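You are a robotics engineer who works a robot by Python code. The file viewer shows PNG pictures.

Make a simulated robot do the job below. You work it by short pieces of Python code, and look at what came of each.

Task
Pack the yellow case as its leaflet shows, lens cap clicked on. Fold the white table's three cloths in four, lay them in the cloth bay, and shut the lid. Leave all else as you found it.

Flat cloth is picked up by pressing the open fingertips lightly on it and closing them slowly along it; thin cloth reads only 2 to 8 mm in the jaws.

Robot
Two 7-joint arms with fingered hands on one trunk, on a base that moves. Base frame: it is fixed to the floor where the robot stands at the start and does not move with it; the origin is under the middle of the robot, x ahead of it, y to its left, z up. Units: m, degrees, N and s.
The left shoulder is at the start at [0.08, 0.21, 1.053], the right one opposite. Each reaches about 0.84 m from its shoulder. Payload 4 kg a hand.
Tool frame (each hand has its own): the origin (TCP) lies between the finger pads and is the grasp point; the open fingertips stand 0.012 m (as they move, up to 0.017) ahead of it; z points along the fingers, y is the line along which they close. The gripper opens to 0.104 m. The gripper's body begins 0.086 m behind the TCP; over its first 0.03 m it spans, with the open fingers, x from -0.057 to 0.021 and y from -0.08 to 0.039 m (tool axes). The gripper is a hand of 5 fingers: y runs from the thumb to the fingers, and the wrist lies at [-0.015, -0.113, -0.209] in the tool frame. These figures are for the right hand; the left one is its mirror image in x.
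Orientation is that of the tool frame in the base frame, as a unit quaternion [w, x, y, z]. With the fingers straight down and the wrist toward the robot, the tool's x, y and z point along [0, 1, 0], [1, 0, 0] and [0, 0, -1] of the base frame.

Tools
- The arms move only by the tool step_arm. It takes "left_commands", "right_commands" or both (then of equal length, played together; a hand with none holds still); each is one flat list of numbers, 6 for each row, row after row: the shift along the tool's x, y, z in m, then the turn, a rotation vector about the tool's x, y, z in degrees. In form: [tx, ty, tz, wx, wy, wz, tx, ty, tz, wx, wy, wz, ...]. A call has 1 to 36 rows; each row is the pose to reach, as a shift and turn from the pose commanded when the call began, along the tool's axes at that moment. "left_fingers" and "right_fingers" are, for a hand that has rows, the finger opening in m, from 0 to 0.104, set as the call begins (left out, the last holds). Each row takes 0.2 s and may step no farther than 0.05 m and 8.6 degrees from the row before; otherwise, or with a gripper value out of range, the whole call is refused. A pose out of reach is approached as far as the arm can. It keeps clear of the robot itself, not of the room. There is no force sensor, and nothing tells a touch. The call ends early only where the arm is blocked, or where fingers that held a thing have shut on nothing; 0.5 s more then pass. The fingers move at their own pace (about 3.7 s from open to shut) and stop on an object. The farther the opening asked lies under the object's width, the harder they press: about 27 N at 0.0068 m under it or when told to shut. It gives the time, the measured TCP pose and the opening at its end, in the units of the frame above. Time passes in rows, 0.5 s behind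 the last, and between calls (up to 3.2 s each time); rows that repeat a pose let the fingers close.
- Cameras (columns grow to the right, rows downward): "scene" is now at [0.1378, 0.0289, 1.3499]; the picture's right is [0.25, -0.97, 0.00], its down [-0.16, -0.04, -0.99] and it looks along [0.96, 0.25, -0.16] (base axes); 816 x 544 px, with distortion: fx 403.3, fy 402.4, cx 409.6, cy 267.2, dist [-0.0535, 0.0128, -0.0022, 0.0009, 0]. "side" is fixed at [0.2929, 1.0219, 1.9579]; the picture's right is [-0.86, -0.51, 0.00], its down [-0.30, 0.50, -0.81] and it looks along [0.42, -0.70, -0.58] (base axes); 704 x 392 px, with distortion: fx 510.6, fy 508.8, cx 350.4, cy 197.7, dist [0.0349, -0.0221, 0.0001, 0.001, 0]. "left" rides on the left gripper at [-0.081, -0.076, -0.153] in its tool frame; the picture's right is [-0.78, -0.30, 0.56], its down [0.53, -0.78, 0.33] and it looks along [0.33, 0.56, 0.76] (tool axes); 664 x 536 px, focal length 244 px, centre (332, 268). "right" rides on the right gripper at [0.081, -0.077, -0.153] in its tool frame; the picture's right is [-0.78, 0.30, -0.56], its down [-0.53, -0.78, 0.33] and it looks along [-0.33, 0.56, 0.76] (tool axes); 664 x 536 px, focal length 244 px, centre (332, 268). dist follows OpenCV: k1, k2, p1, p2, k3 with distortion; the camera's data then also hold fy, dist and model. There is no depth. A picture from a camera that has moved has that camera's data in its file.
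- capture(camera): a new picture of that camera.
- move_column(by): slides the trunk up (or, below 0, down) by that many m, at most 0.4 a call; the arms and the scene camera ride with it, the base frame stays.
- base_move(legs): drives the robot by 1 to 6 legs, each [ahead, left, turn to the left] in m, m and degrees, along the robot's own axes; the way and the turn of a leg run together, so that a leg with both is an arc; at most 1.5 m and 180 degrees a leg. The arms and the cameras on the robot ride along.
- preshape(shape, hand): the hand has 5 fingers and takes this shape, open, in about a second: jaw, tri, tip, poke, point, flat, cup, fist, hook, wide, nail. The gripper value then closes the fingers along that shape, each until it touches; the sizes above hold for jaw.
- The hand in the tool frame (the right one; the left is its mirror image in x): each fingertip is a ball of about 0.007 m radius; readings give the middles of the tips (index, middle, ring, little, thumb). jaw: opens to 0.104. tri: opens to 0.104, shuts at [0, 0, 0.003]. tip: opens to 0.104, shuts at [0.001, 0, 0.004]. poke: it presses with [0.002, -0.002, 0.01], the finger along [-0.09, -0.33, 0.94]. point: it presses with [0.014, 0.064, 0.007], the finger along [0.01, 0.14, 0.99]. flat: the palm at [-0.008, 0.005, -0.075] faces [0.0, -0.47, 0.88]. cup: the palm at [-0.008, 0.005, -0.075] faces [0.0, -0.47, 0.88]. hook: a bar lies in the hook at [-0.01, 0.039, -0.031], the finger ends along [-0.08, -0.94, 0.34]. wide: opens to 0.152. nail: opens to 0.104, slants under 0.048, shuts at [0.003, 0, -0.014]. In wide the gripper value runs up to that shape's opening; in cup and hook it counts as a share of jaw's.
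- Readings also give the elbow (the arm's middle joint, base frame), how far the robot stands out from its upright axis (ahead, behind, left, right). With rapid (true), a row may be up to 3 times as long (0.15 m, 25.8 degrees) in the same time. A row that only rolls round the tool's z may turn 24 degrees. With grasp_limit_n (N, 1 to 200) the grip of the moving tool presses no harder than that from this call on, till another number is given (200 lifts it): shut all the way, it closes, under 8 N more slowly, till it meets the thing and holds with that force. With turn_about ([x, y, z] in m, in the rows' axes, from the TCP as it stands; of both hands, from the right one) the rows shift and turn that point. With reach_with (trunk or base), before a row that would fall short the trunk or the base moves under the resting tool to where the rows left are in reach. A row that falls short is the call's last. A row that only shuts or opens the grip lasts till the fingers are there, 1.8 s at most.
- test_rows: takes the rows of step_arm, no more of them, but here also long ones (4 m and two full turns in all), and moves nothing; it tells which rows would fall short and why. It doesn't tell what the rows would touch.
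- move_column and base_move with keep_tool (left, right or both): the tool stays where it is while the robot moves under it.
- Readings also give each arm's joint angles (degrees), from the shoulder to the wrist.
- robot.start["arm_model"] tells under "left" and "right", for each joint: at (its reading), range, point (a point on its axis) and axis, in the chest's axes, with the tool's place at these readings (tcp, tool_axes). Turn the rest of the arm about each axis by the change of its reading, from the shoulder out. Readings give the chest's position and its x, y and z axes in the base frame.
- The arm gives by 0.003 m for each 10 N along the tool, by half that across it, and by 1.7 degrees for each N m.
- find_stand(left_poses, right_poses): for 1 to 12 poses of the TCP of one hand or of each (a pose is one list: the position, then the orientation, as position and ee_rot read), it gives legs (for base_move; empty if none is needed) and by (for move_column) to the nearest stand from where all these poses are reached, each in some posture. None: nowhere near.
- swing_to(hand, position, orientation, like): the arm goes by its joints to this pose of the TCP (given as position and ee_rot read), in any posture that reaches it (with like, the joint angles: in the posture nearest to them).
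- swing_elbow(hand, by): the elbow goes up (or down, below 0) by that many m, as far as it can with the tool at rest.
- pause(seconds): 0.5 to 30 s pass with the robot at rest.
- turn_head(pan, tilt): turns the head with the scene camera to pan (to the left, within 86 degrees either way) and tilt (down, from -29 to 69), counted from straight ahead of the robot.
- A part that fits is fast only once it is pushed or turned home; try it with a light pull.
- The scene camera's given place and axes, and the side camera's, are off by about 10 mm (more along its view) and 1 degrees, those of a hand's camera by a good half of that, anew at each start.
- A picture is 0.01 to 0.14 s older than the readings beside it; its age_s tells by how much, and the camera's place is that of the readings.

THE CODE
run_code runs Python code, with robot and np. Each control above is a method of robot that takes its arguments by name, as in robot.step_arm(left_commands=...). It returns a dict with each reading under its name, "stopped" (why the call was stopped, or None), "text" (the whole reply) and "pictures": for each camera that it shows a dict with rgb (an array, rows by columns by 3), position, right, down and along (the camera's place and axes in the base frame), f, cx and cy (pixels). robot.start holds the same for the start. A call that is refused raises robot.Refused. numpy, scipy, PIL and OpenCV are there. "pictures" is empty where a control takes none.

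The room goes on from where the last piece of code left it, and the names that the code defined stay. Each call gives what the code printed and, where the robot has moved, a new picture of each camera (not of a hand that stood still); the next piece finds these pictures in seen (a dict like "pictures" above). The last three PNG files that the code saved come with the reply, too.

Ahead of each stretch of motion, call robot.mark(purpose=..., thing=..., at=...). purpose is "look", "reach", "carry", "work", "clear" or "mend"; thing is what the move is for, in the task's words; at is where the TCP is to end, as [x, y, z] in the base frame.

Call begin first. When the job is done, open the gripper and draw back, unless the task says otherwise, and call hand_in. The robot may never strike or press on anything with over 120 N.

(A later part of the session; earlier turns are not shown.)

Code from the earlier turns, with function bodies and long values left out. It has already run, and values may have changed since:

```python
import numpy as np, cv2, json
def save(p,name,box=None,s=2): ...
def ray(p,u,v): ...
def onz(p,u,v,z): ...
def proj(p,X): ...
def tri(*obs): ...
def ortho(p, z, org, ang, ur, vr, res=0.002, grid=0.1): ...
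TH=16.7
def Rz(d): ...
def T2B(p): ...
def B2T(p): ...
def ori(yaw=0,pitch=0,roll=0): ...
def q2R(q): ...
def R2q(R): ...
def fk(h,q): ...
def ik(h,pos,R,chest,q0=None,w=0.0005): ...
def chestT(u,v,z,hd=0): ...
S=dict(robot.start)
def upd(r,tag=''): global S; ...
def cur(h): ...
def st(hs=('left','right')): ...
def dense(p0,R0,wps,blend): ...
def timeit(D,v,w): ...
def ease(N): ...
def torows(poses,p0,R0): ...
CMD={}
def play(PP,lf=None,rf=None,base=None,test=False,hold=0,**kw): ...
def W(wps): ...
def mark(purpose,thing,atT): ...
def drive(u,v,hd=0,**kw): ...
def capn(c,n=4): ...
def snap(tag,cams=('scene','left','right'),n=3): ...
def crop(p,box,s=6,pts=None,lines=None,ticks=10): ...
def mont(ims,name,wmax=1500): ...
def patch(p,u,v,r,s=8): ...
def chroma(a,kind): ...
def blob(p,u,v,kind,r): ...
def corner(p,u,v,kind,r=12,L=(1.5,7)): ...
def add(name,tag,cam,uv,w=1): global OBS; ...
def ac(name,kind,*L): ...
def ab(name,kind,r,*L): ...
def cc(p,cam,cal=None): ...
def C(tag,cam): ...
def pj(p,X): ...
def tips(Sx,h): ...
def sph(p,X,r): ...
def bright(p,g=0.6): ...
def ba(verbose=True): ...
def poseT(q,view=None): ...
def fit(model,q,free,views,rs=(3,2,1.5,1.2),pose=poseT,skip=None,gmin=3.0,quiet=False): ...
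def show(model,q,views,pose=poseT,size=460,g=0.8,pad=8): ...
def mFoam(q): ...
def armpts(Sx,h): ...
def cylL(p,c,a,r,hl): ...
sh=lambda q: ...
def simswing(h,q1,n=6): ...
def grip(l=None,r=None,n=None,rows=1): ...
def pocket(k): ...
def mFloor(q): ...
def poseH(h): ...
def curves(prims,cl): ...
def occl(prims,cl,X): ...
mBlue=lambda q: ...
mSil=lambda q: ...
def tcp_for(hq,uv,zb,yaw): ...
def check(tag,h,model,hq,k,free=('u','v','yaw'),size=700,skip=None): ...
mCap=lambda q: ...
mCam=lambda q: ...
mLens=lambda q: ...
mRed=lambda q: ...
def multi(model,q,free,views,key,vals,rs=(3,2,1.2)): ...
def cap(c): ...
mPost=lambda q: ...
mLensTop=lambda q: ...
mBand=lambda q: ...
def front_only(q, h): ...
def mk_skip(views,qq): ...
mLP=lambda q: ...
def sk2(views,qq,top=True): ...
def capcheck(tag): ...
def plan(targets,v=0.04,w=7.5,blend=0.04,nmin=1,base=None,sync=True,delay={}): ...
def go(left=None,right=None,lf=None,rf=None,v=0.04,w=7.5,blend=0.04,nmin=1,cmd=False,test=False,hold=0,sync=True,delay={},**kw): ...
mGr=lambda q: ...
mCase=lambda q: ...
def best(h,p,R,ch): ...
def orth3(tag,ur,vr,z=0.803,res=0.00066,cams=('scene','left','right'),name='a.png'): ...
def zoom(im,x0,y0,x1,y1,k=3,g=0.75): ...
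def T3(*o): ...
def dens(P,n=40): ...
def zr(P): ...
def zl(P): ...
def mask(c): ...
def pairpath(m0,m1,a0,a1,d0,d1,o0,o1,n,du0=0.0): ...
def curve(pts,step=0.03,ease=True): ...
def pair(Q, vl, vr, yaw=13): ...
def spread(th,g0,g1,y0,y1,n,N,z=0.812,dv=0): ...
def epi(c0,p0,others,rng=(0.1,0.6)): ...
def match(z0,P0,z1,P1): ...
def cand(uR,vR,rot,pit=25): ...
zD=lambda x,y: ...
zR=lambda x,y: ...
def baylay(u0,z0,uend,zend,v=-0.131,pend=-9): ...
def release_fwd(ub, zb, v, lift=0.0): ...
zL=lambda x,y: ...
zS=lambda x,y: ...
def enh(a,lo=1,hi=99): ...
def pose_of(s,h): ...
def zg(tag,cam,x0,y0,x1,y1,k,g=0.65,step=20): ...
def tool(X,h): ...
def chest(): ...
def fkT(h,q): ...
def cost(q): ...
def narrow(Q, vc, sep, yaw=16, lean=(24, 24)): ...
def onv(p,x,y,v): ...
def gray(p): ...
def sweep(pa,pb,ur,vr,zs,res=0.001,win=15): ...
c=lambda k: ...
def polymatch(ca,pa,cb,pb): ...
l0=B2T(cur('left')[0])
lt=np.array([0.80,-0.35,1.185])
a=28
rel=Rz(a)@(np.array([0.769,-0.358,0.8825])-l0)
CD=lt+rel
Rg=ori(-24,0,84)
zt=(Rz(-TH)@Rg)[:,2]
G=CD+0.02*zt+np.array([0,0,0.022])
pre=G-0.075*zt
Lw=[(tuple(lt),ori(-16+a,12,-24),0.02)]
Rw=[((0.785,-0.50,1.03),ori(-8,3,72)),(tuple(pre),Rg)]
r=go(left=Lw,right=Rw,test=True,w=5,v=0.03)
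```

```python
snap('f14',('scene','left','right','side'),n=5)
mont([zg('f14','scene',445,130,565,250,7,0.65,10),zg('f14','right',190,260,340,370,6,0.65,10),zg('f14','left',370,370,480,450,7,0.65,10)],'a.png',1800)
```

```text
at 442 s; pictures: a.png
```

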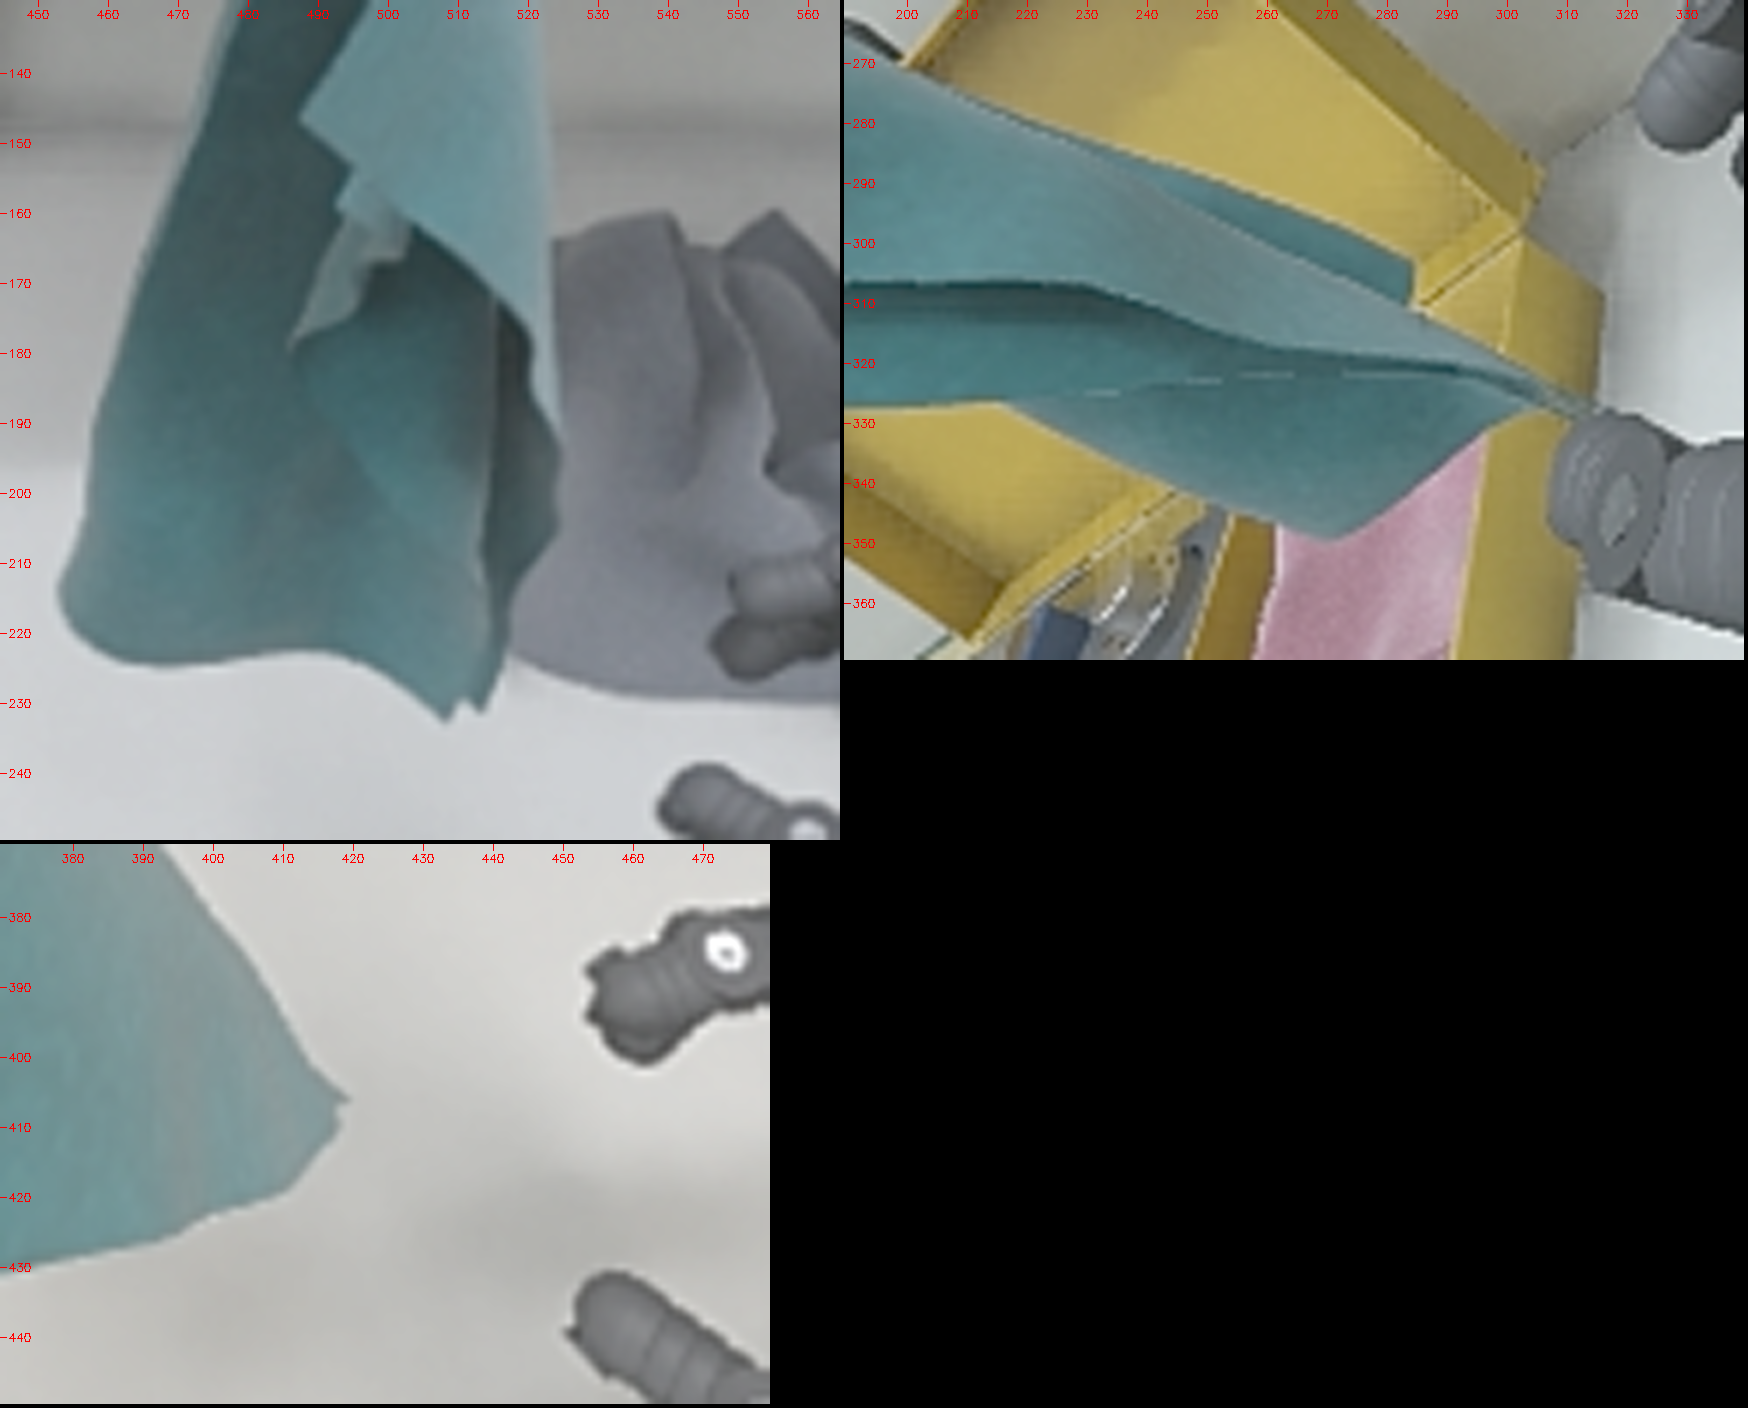

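```python
c=lambda k:C('f14',k)
XD,e=tri((c('scene'),513.3,231.3),(c('left'),419.5,406)); print('D',B2T(XD),e,tool(XD,'right'),pj(c('right'),XD))
XC,e=tri((c('scene'),508.3,232.7),(c('right'),311,330.5)); print('C',B2T(XC),e,tool(XC,'right'),pj(c('left'),XC))
polymatch(c('right'),[(300,322),(290,320),(275,318),(260,317),(245,312),(230,307)],c('scene'),[(513.3,231.3),(517,222),(518,214),(524,205),(524,195),(520,185),(520,177),(512,168)])
polymatch(c('right'),[(300,329),(290,336),(280,344),(272,349)],c('scene'),[(508,232),(500,225),(490,222),(475,224),(462,223),(453,216)])
```

```text
D [ 0.7987 -0.4157  0.9503] [0.0002, 0.0002] [-0.025   0.0024  0.0532] [[322.1056 327.8081]]
C [ 0.7943 -0.4071  0.9557] [0.0023, 0.0023] [-0.019  -0.0051  0.0586] [[414.1748 409.2151]]
(300, 322) [(array([ 0.792, -0.413,  0.975]), array([516., 224.])), (array([ 0.792, -0.413,  0.976]), array([516., 224.]))]
(290, 320) [(array([ 0.789, -0.412,  0.985]), array([517., 221.]))]
(275, 318) [(array([ 0.784, -0.409,  0.998]), array([518., 217.]))]
(260, 317) [(array([ 0.78 , -0.406,  1.011]), array([518., 214.]))]
(245, 312) [(array([ 0.776, -0.406,  1.024]), array([521., 210.]))]
(230, 307) [(array([ 0.772, -0.407,  1.036]), array([524., 205.]))]
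(300, 329) [(array([ 0.803, -0.394,  0.96 ]), array([500., 225.])), (array([ 0.803, -0.394,  0.96 ]), array([499., 225.])), (array([ 0.804, -0.393,  0.96 ]), array([499., 225.]))]
(290, 336) [(array([ 0.788, -0.395,  0.971]), array([503., 228.])), (array([ 0.789, -0.394,  0.971]), array([503., 227.])), (array([ 0.794, -0.39 ,  0.969]), array([499., 225.]))]
(280, 344) [(array([ 0.773, -0.397,  0.981]), array([507., 231.])), (array([ 0.774, -0.396,  0.981]), array([507., 231.])), (array([ 0.805, -0.358,  0.958]), array([475., 224.]))]
(272, 349) [(array([ 0.767, -0.395,  0.987]), array([508., 232.])), (array([ 0.798, -0.356,  0.965]), array([475., 224.])), (array([ 0.798, -0.354,  0.965]), array([474., 224.]))]
at 442 s; pictures: none, as the robot has not moved
```

```python
p,R=cur('right'); Gp=T2B((0.8005,-0.3975,0.974)); print(tool(Gp,'right'))
mark('mend','teal cloth',tuple(B2T(Gp)))
go(right=[(tuple(B2T(Gp)),R,0.018)])
play({'right':[(Gp,R)]},base={'right':CMD['right']},rf=0.0,hold=6,grasp_limit_n=15)
st(['right']); print([S['right_fingertips'][i] for i in (0,1,4)])
snap('f15',('scene','left','right'))
mont([zg('f15','scene',445,130,565,250,6,0.65,10),zg('f15','right',230,240,400,380,5,0.65,20),zg('f15','left',370,370,480,450,7,0.65,10)],'a.png',1800)
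```

```text
[ 0.0004 -0.0032  0.0679]
t 446.8 base T [ 0.3105 -0.2536] 0.1 chest z 1.2026 head [-0.1, 56.0]
right [ 0.8009 -0.3975  0.9741] y [ 0.917 -0.4    0.004] z [ 0.398  0.911 -0.108] gap 0.0 tri q [80.3, -12.7, -51.0, 107.9, 69.4, -62.1, 9.5] elb [ 0.363 -0.389  0.913]
[[0.0092, 0.0037, 0.0035], [-0.0138, 0.0042, 0.0056], [-0.0017, -0.0057, 0.0044]]
at 448 s; pictures: scene, right, side, a.png
```

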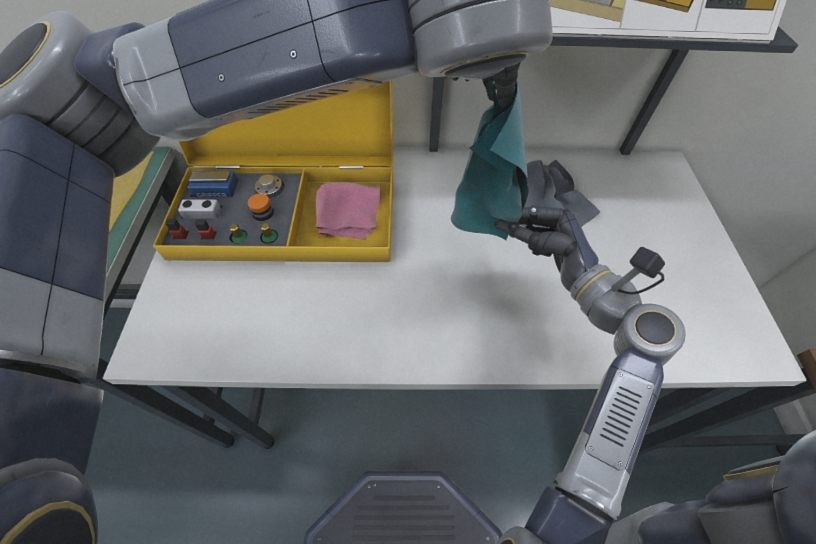

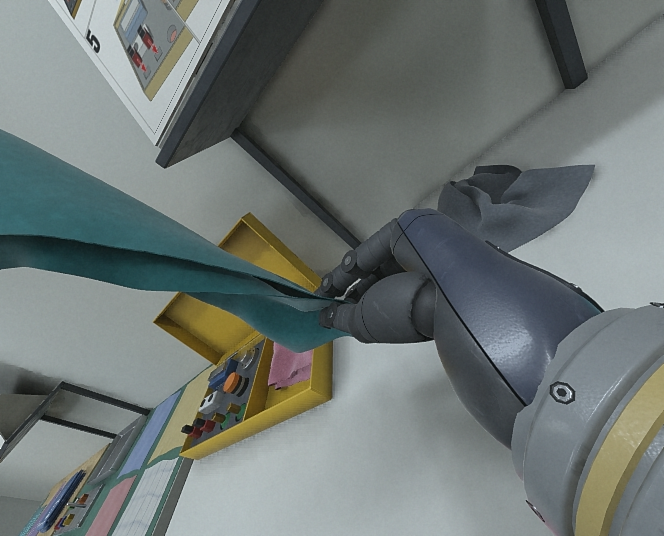

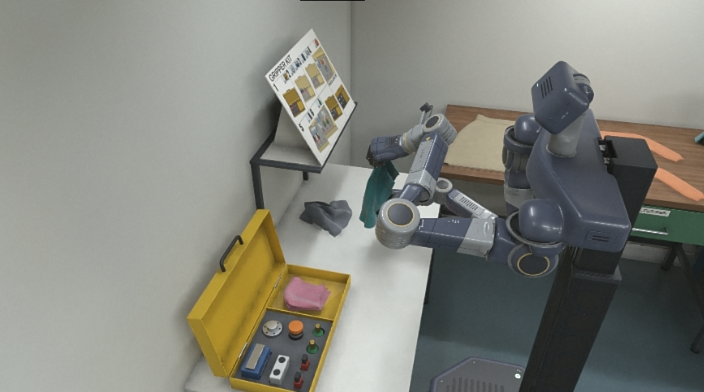

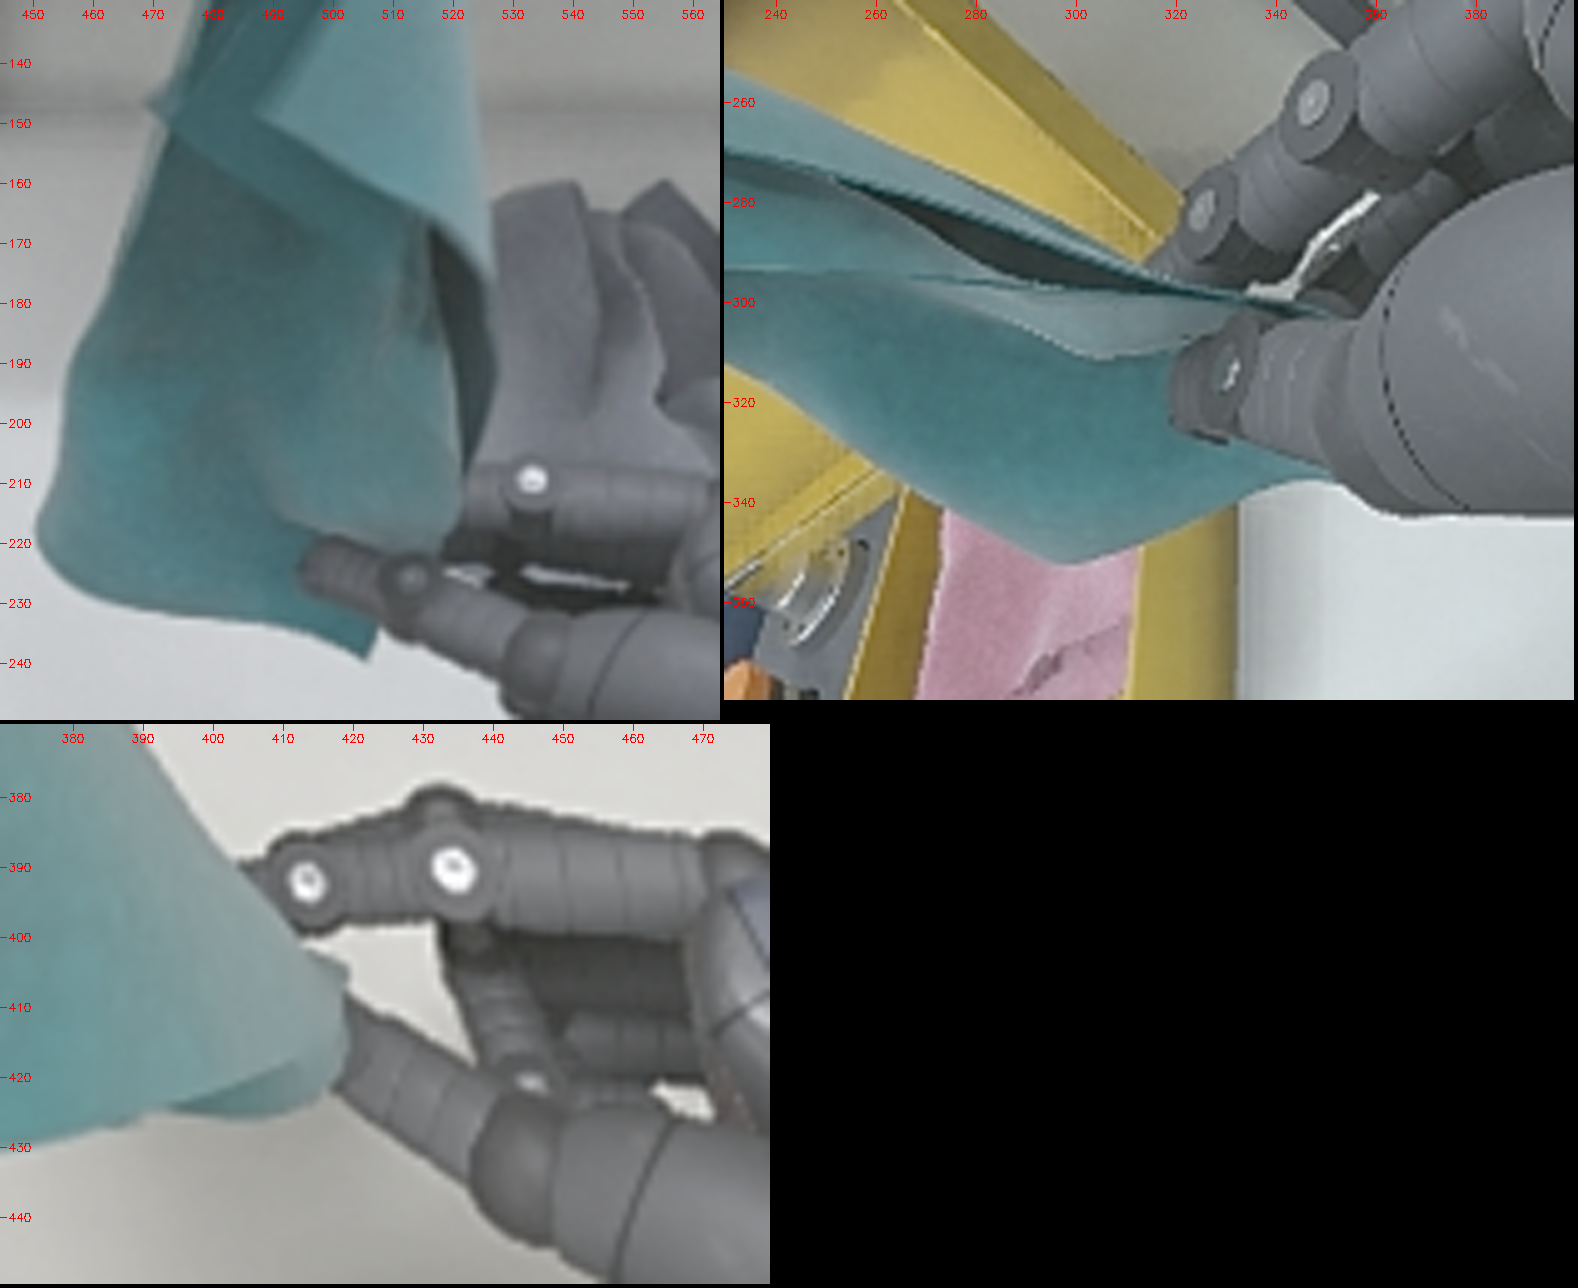

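```python
l0,r0=B2T(cur('left')[0]),B2T(cur('right')[0])
Lw=[((0.785,-0.29,1.15),ori(2,12,-30)),((0.775,-0.27,1.07),ori(-8,10,-42)),((0.77,-0.335,0.985),ori(-8,6,-58))]
Rw=[((0.785,-0.45,1.01),ori(-10,8,62)),((0.79,-0.47,1.07),ori(4,20,35)),((0.80,-0.465,1.15),ori(8,30,5))]
PP=plan({'left':W(Lw),'right':W(Rw)},0.03,6,0.04)
print([round(float(np.linalg.norm(a[0]-b[0])),3) for a,b in zip(PP['left'],PP['right'])])
r=play(PP,test=True)
```

```text
[0.21, 0.204, 0.203, 0.202, 0.2, 0.196, 0.193, 0.191, 0.188, 0.185, 0.183, 0.183, 0.187, 0.197, 0.207, 0.212]
16 rows; every row is in reach
left fingertips at the last pose, as now bent (base frame): [[0.834, -0.108, 0.992], [0.834, -0.099, 0.977], [0.816, -0.032, 0.999], [0.815, -0.023, 0.991], [0.823, -0.105, 0.983]]
right fingertips at the last pose, as now bent (base frame): [[0.901, -0.206, 1.149], [0.912, -0.226, 1.146], [0.88, -0.259, 1.201], [0.883, -0.272, 1.204], [0.898, -0.219, 1.143]]
at 448 s; pictures: scene, side
```

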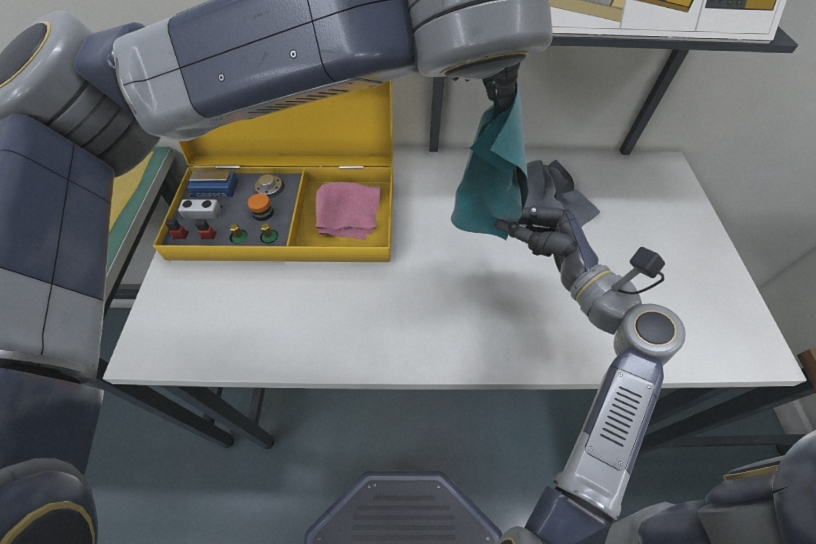

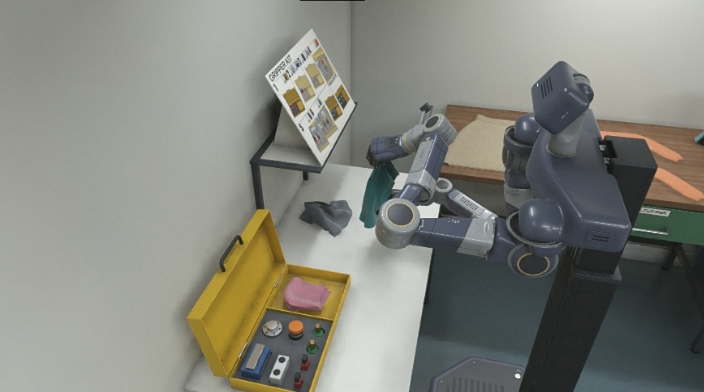

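```python
mark('mend','teal cloth',(0.80,-0.465,1.15))
play(PP)
PP=plan({'left':W([((0.765,-0.27,0.99),ori(-6,4,-66))])},0.02,5,0.03,1,{'left':CMD['left']},False,{'left':3})
play(PP,lf=0.045,base={'left':CMD['left']})
st()
```

```text
left off target by [-0.0019  0.0002  0.0009]
left off target by [-0.0017 -0.0001  0.001 ]
t 455.2 base T [ 0.3105 -0.2536] 0.1 chest z 1.202 head [-0.1, 56.0]
left [ 0.7633 -0.2701  0.991 ] y [ 0.992 -0.108  0.064] z [-0.072 -0.909 -0.41 ] gap 0.0456 tri q [61.0, 53.6, -100.9, 109.8, 65.2, -20.6, 58.2] elb [0.489 0.18  1.027]
right [ 0.8    -0.4657  1.15  ] y [0.86  0.116 0.498] z [ 0.478  0.16  -0.864] gap 0.0 tri q [61.6, 61.0, -47.9, 127.1, 49.6, -80.8, 30.5] elb [ 0.502 -0.694  1.045]
at 455 s; pictures: scene, right, left, side
```

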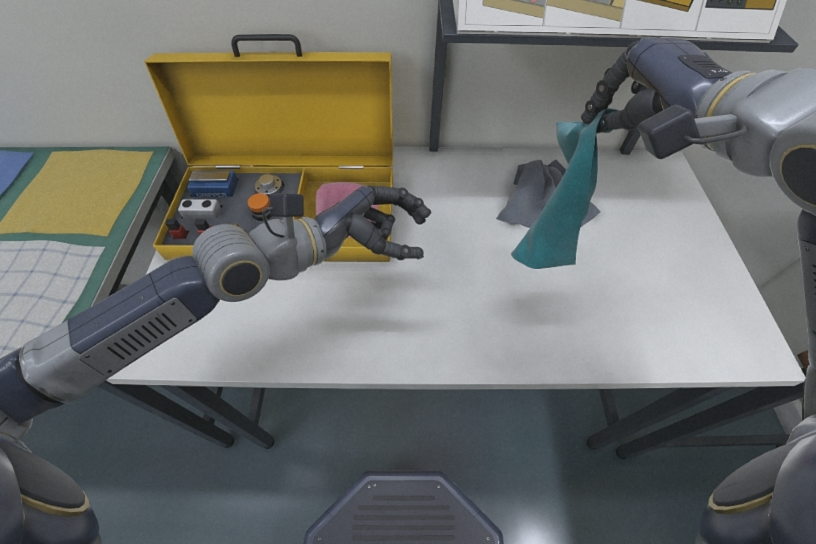

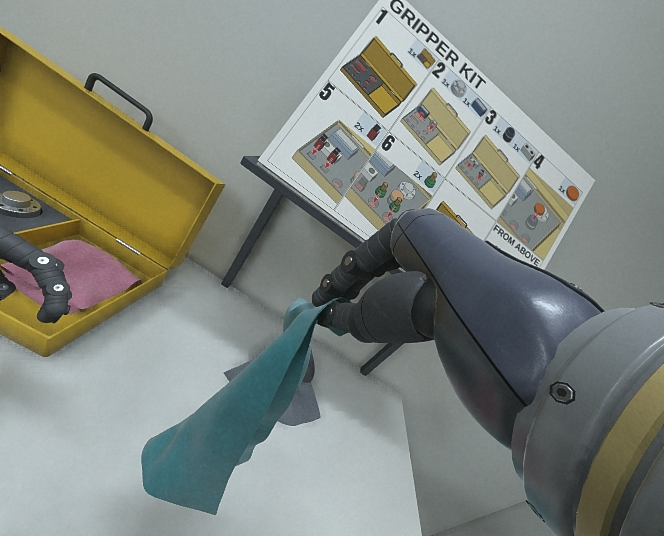

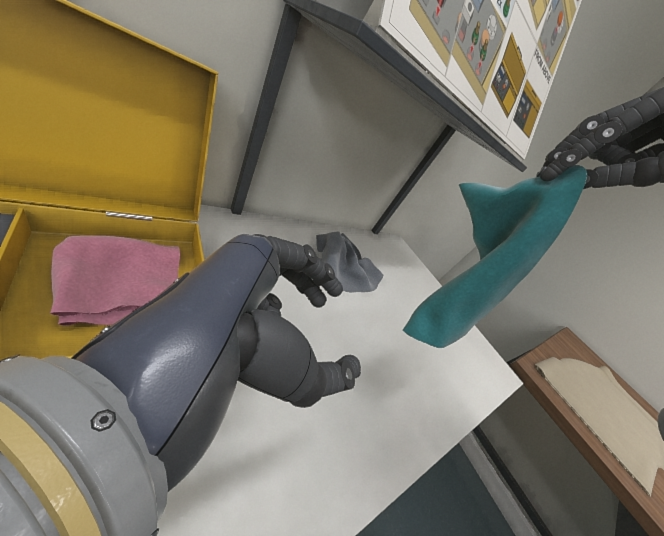

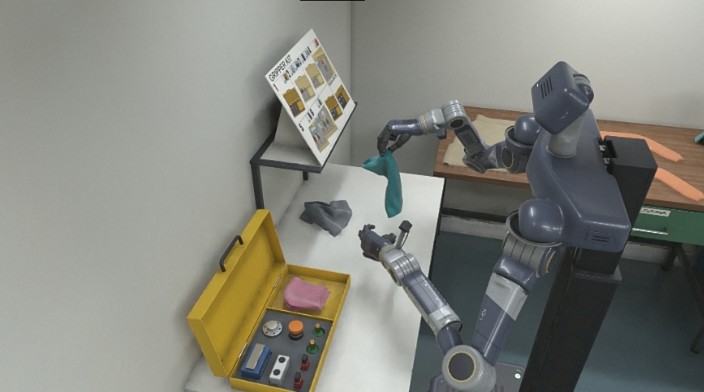

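```python
snap('f16',('scene','left','right','side'),n=6)
mont([zg('f16','scene',500,100,620,280,5,0.65,10),zg('f16','right',130,285,350,525,4,0.65,20),zg('f16','left',390,155,600,360,4,0.6,20),zg('f16','side',355,140,415,225,10,0.65,10)],'a.png',1600)
```

```text
at 461 s; pictures: a.png
```

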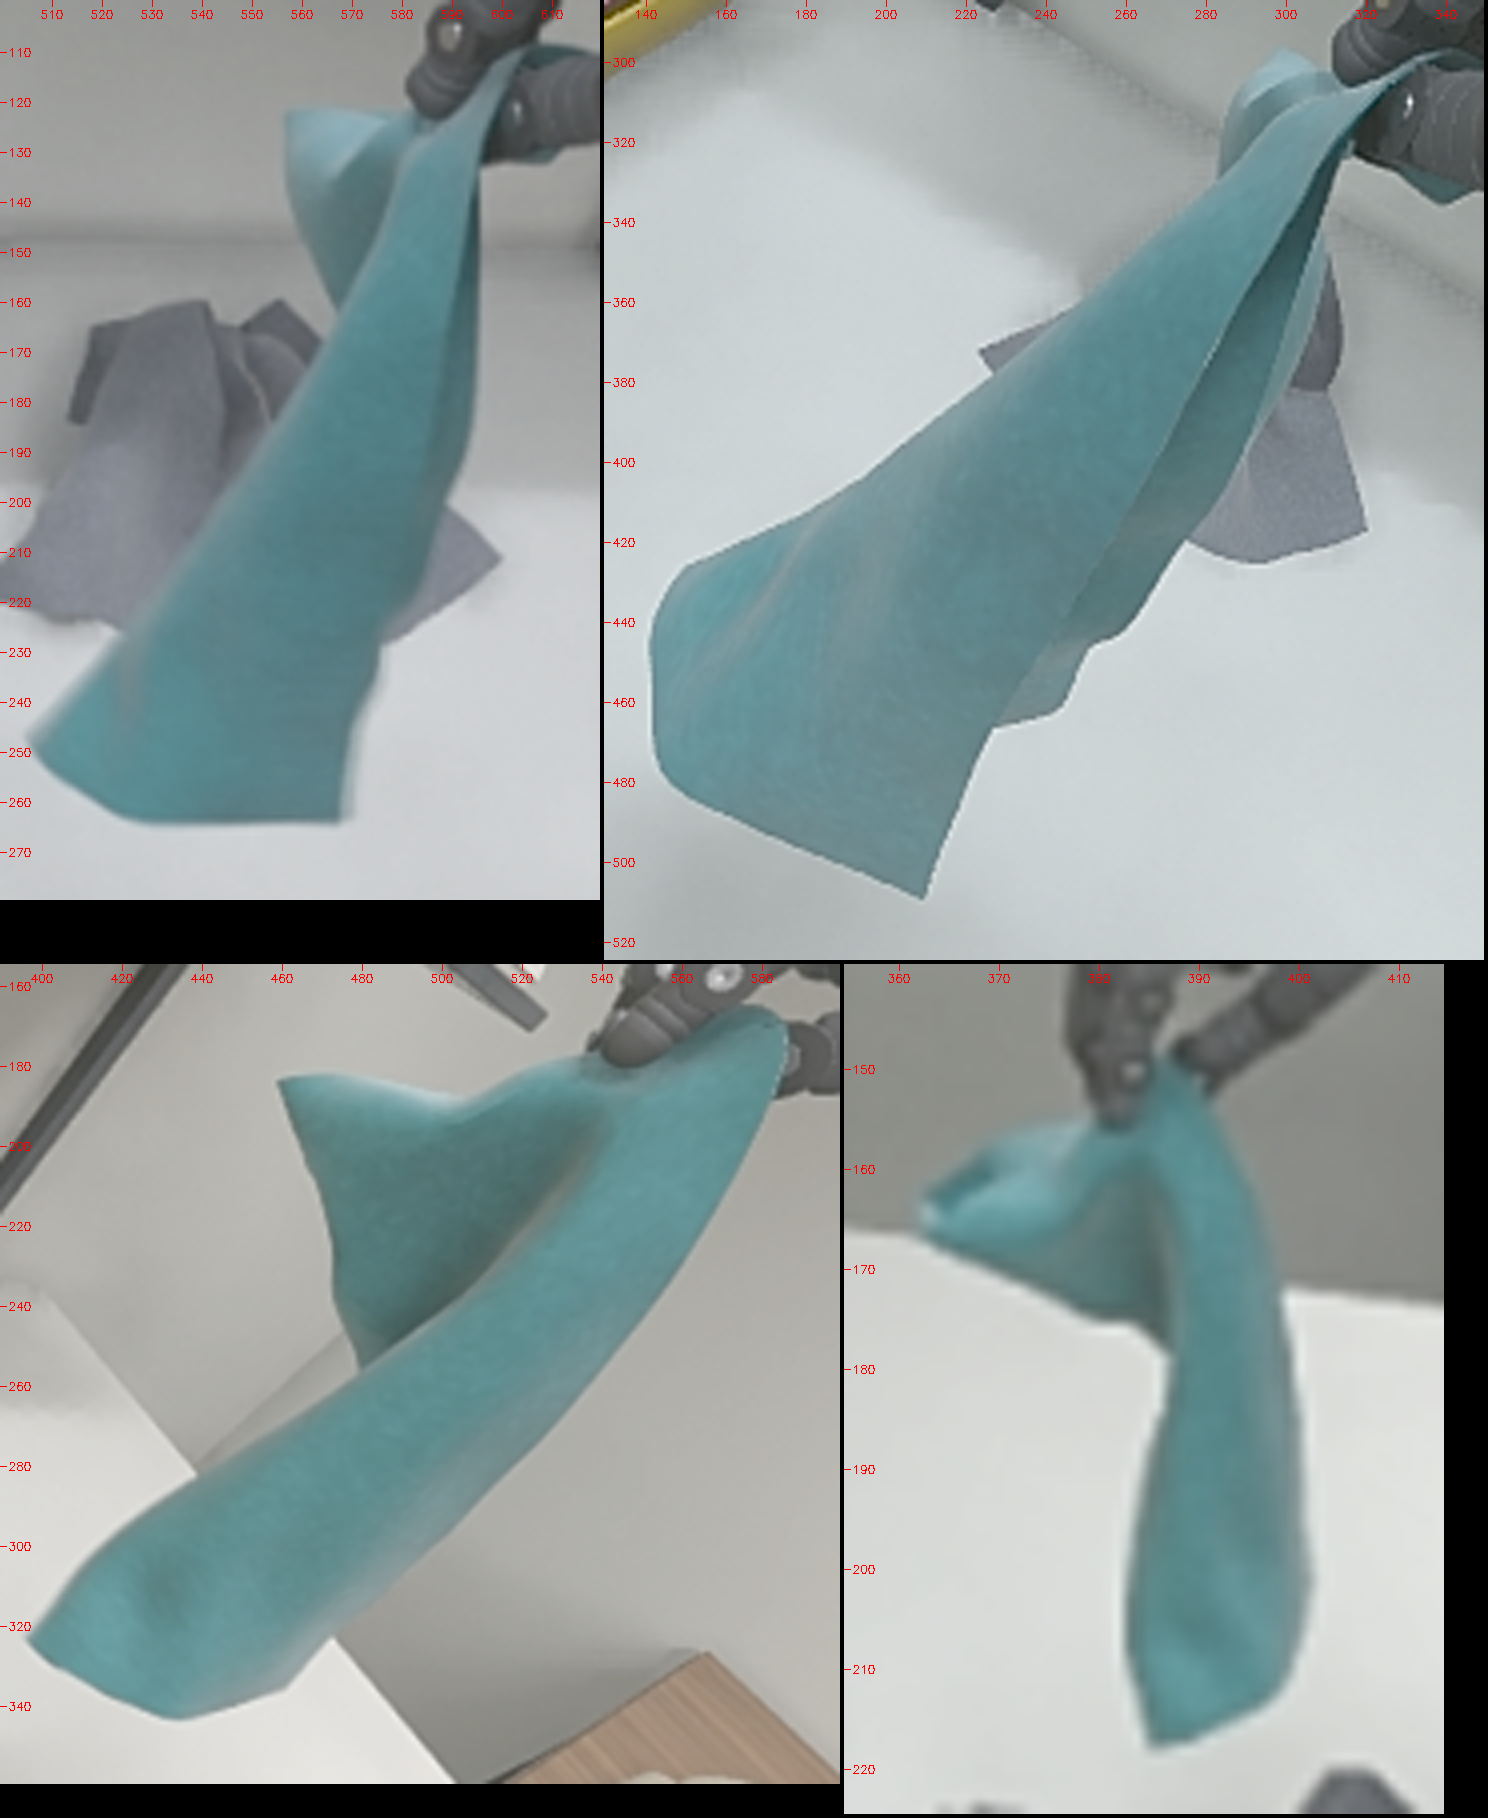

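```python
c=lambda k:C('f16',k)
print('A',T3((c('scene'),568.5,264),(c('right'),209.5,509)))
print('M',T3((c('scene'),505.5,248),(c('left'),396.5,323.5),(c('side'),385.5,218)))
print("M'",T3((c('scene'),557,121.5),(c('left'),459,183.5),(c('side'),362,166)))
polymatch(c('right'),[(243,462),(251,446),(259,442)],c('scene'),[(568,264),(571,245),(575,235),(577,228),(585,212),(592,190)])
ch=chest()
for p,o in (((0.80,-0.50,1.14),(0,15,-45)),((0.80,-0.50,1.14),(0,25,-55)),((0.80,-0.55,1.14),(0,20,-60)),((0.78,-0.52,1.14),(-15,20,-45)),((0.80,-0.52,1.14),(10,20,-60))):
    r=robot.test_rows(right_commands=torows(plan({'right':W([(p,ori(*o))])},0.03,6)['right'],*cur('right'))); print(p,o,r['text'].split('\n')[0][:150], ik('right',T2B(p),ori(*o),ch,np.array(S['right_joint angles']))[::2])
```

```text
A (array([ 0.7347, -0.484 ,  0.9557]), [0.0007, 0.0007])
M (array([ 0.7724, -0.4015,  0.9443]), [0.0012, 0.0017, 0.0008])
M' (array([ 0.8637, -0.4504,  1.0975]), [0.0014, 0.001, 0.0022])
(243, 462) [(array([ 0.769, -0.493,  0.968]), array([573., 240.]))]
(251, 446) [(array([ 0.755, -0.48 ,  1.026]), array([581., 221.])), (array([ 0.753, -0.478,  1.031]), array([581., 220.])), (array([ 0.745, -0.474,  1.047]), array([583., 215.]))]
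(259, 442) [(array([ 0.772, -0.491,  1.003]), array([580., 222.])), (array([ 0.764, -0.486,  1.02 ]), array([582., 218.])), (array([ 0.755, -0.481,  1.037]), array([584., 214.]))]
(0.8, -0.5, 1.14) (0, 15, -45) every row is in reach (array([  38.,  102.,  -83.,  116.,   39., -115.,   52.]), array([[ 0.611, -0.661,  1.263],
       [ 0.649, -0.363,  1.264]]))
(0.8, -0.5, 1.14) (0, 25, -55) every row is in reach (array([  29.,  116., -105.,  117.,   42., -115.,   73.]), array([[ 0.617, -0.609,  1.338],
       [ 0.641, -0.337,  1.212]]))
(0.8, -0.55, 1.14) (0, 20, -60) every row is in reach (array([  39.,  109.,  -99.,  118.,   32., -115.,   58.]), array([[ 0.599, -0.658,  1.301],
       [ 0.653, -0.376,  1.212]]))
(0.78, -0.52, 1.14) (-15, 20, -45) every row is in reach (array([  33.,  119.,  -99.,  113.,   57., -115.,   77.]), array([[ 0.599, -0.622,  1.351],
       [ 0.66 , -0.346,  1.25 ]]))
(0.8, -0.52, 1.14) (10, 20, -60) every row is in reach (array([  41.,   98.,  -92.,  123.,   20., -115.,   46.]), array([[ 0.604, -0.672,  1.246],
       [ 0.625, -0.374,  1.212]]))
at 461 s; pictures: scene, side
```

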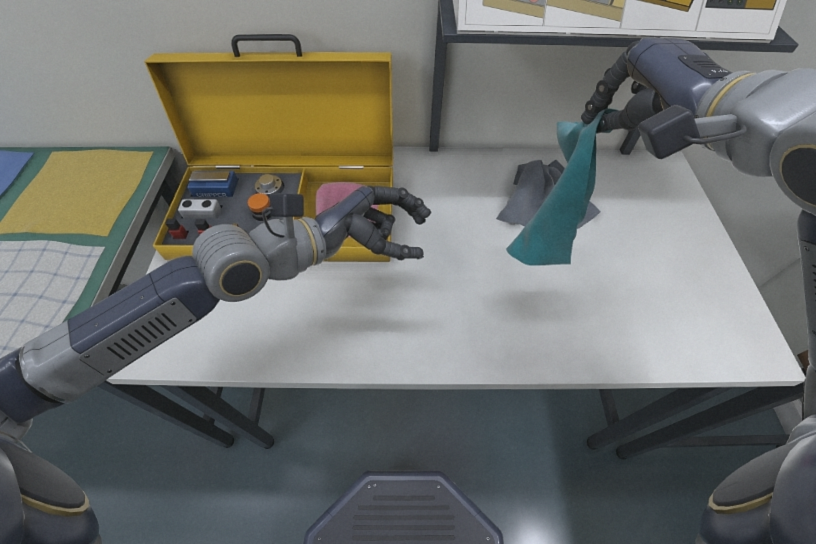

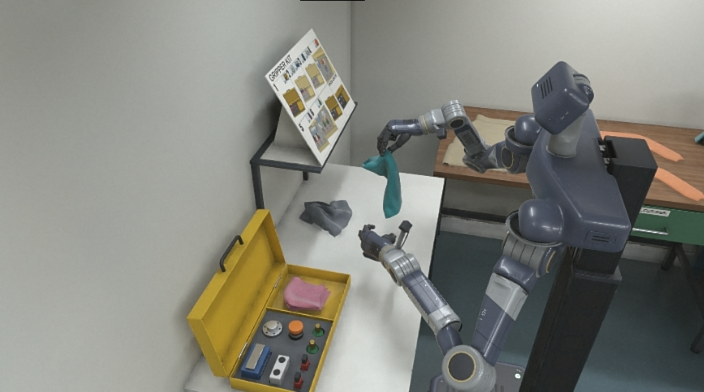

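```python
Rw=[((0.80,-0.53,1.15),ori(2,10,-50))]
r=go(right=Rw,test=True,w=6)
if 'every row is in reach' in r['text']:
    mark('mend','teal cloth',(0.80,-0.53,1.15))
    go(right=Rw,w=6,cmd=True)
    st()
```

```text
12 rows; every row is in reach
right fingertips at the last pose, as now bent (base frame): [[0.922, -0.274, 1.141], [0.927, -0.284, 1.152], [0.893, -0.251, 1.209], [0.891, -0.256, 1.221], [0.914, -0.283, 1.147]]
t 464.0 base T [ 0.3105 -0.2536] 0.1 chest z 1.2026 head [-0.1, 56.0]
left [ 0.7633 -0.2699  0.9909] y [ 0.992 -0.108  0.064] z [-0.072 -0.909 -0.41 ] gap 0.0456 tri q [61.1, 53.5, -101.0, 109.8, 65.2, -20.6, 58.2] elb [0.488 0.18  1.027]
right [ 0.7997 -0.5312  1.1495] y [0.984 0.03  0.176] z [ 0.137 -0.762 -0.633] gap 0.0 tri q [43.6, 102.0, -80.1, 116.1, 39.4, -113.7, 41.7] elb [ 0.592 -0.679  1.262]
at 464 s; pictures: scene, right, side
```

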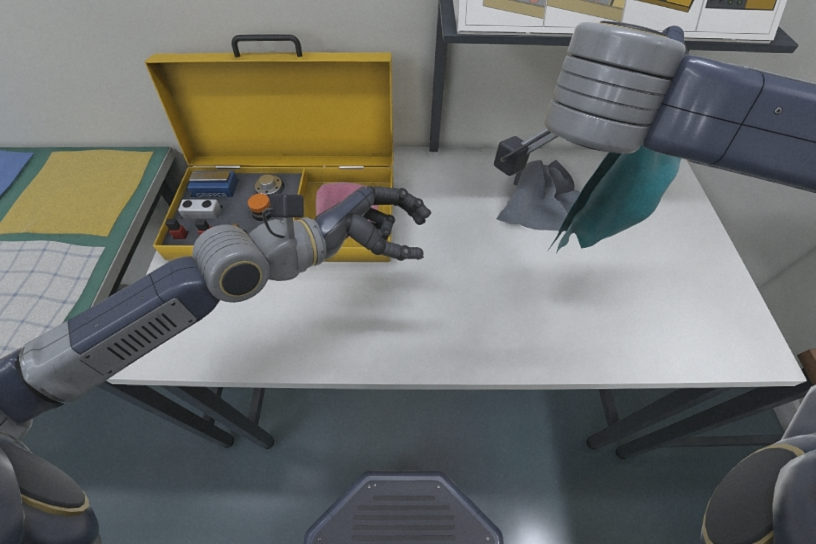

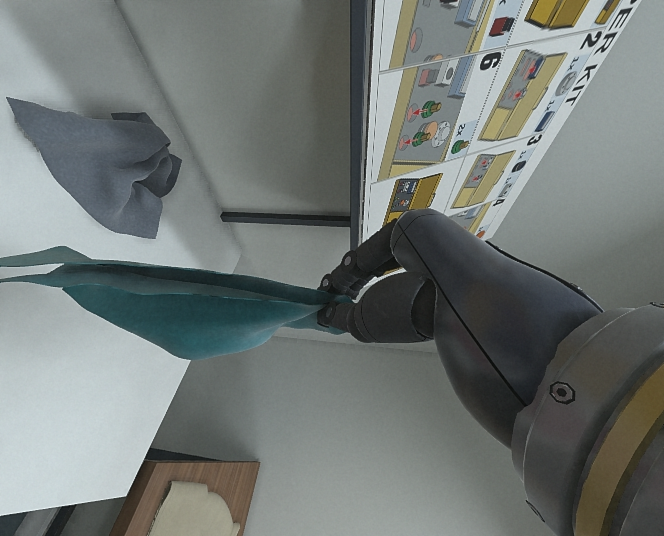

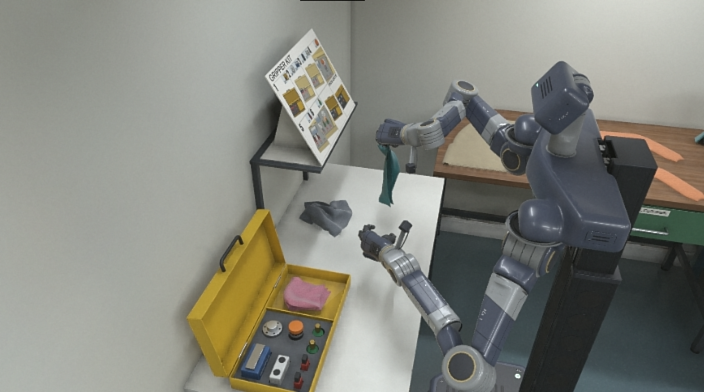

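```python
snap('f17',('scene','left','right','side'),n=6)
mont([zg('f17','scene',535,140,690,265,6,0.65,10),zg('f17','right',0,225,200,370,4,0.65,20),zg('f17','left',380,150,620,380,4,0.6,20),zg('f17','side',365,135,415,215,10,0.65,10)],'a.png',1800)
```

```text
at 466 s; pictures: a.png
```

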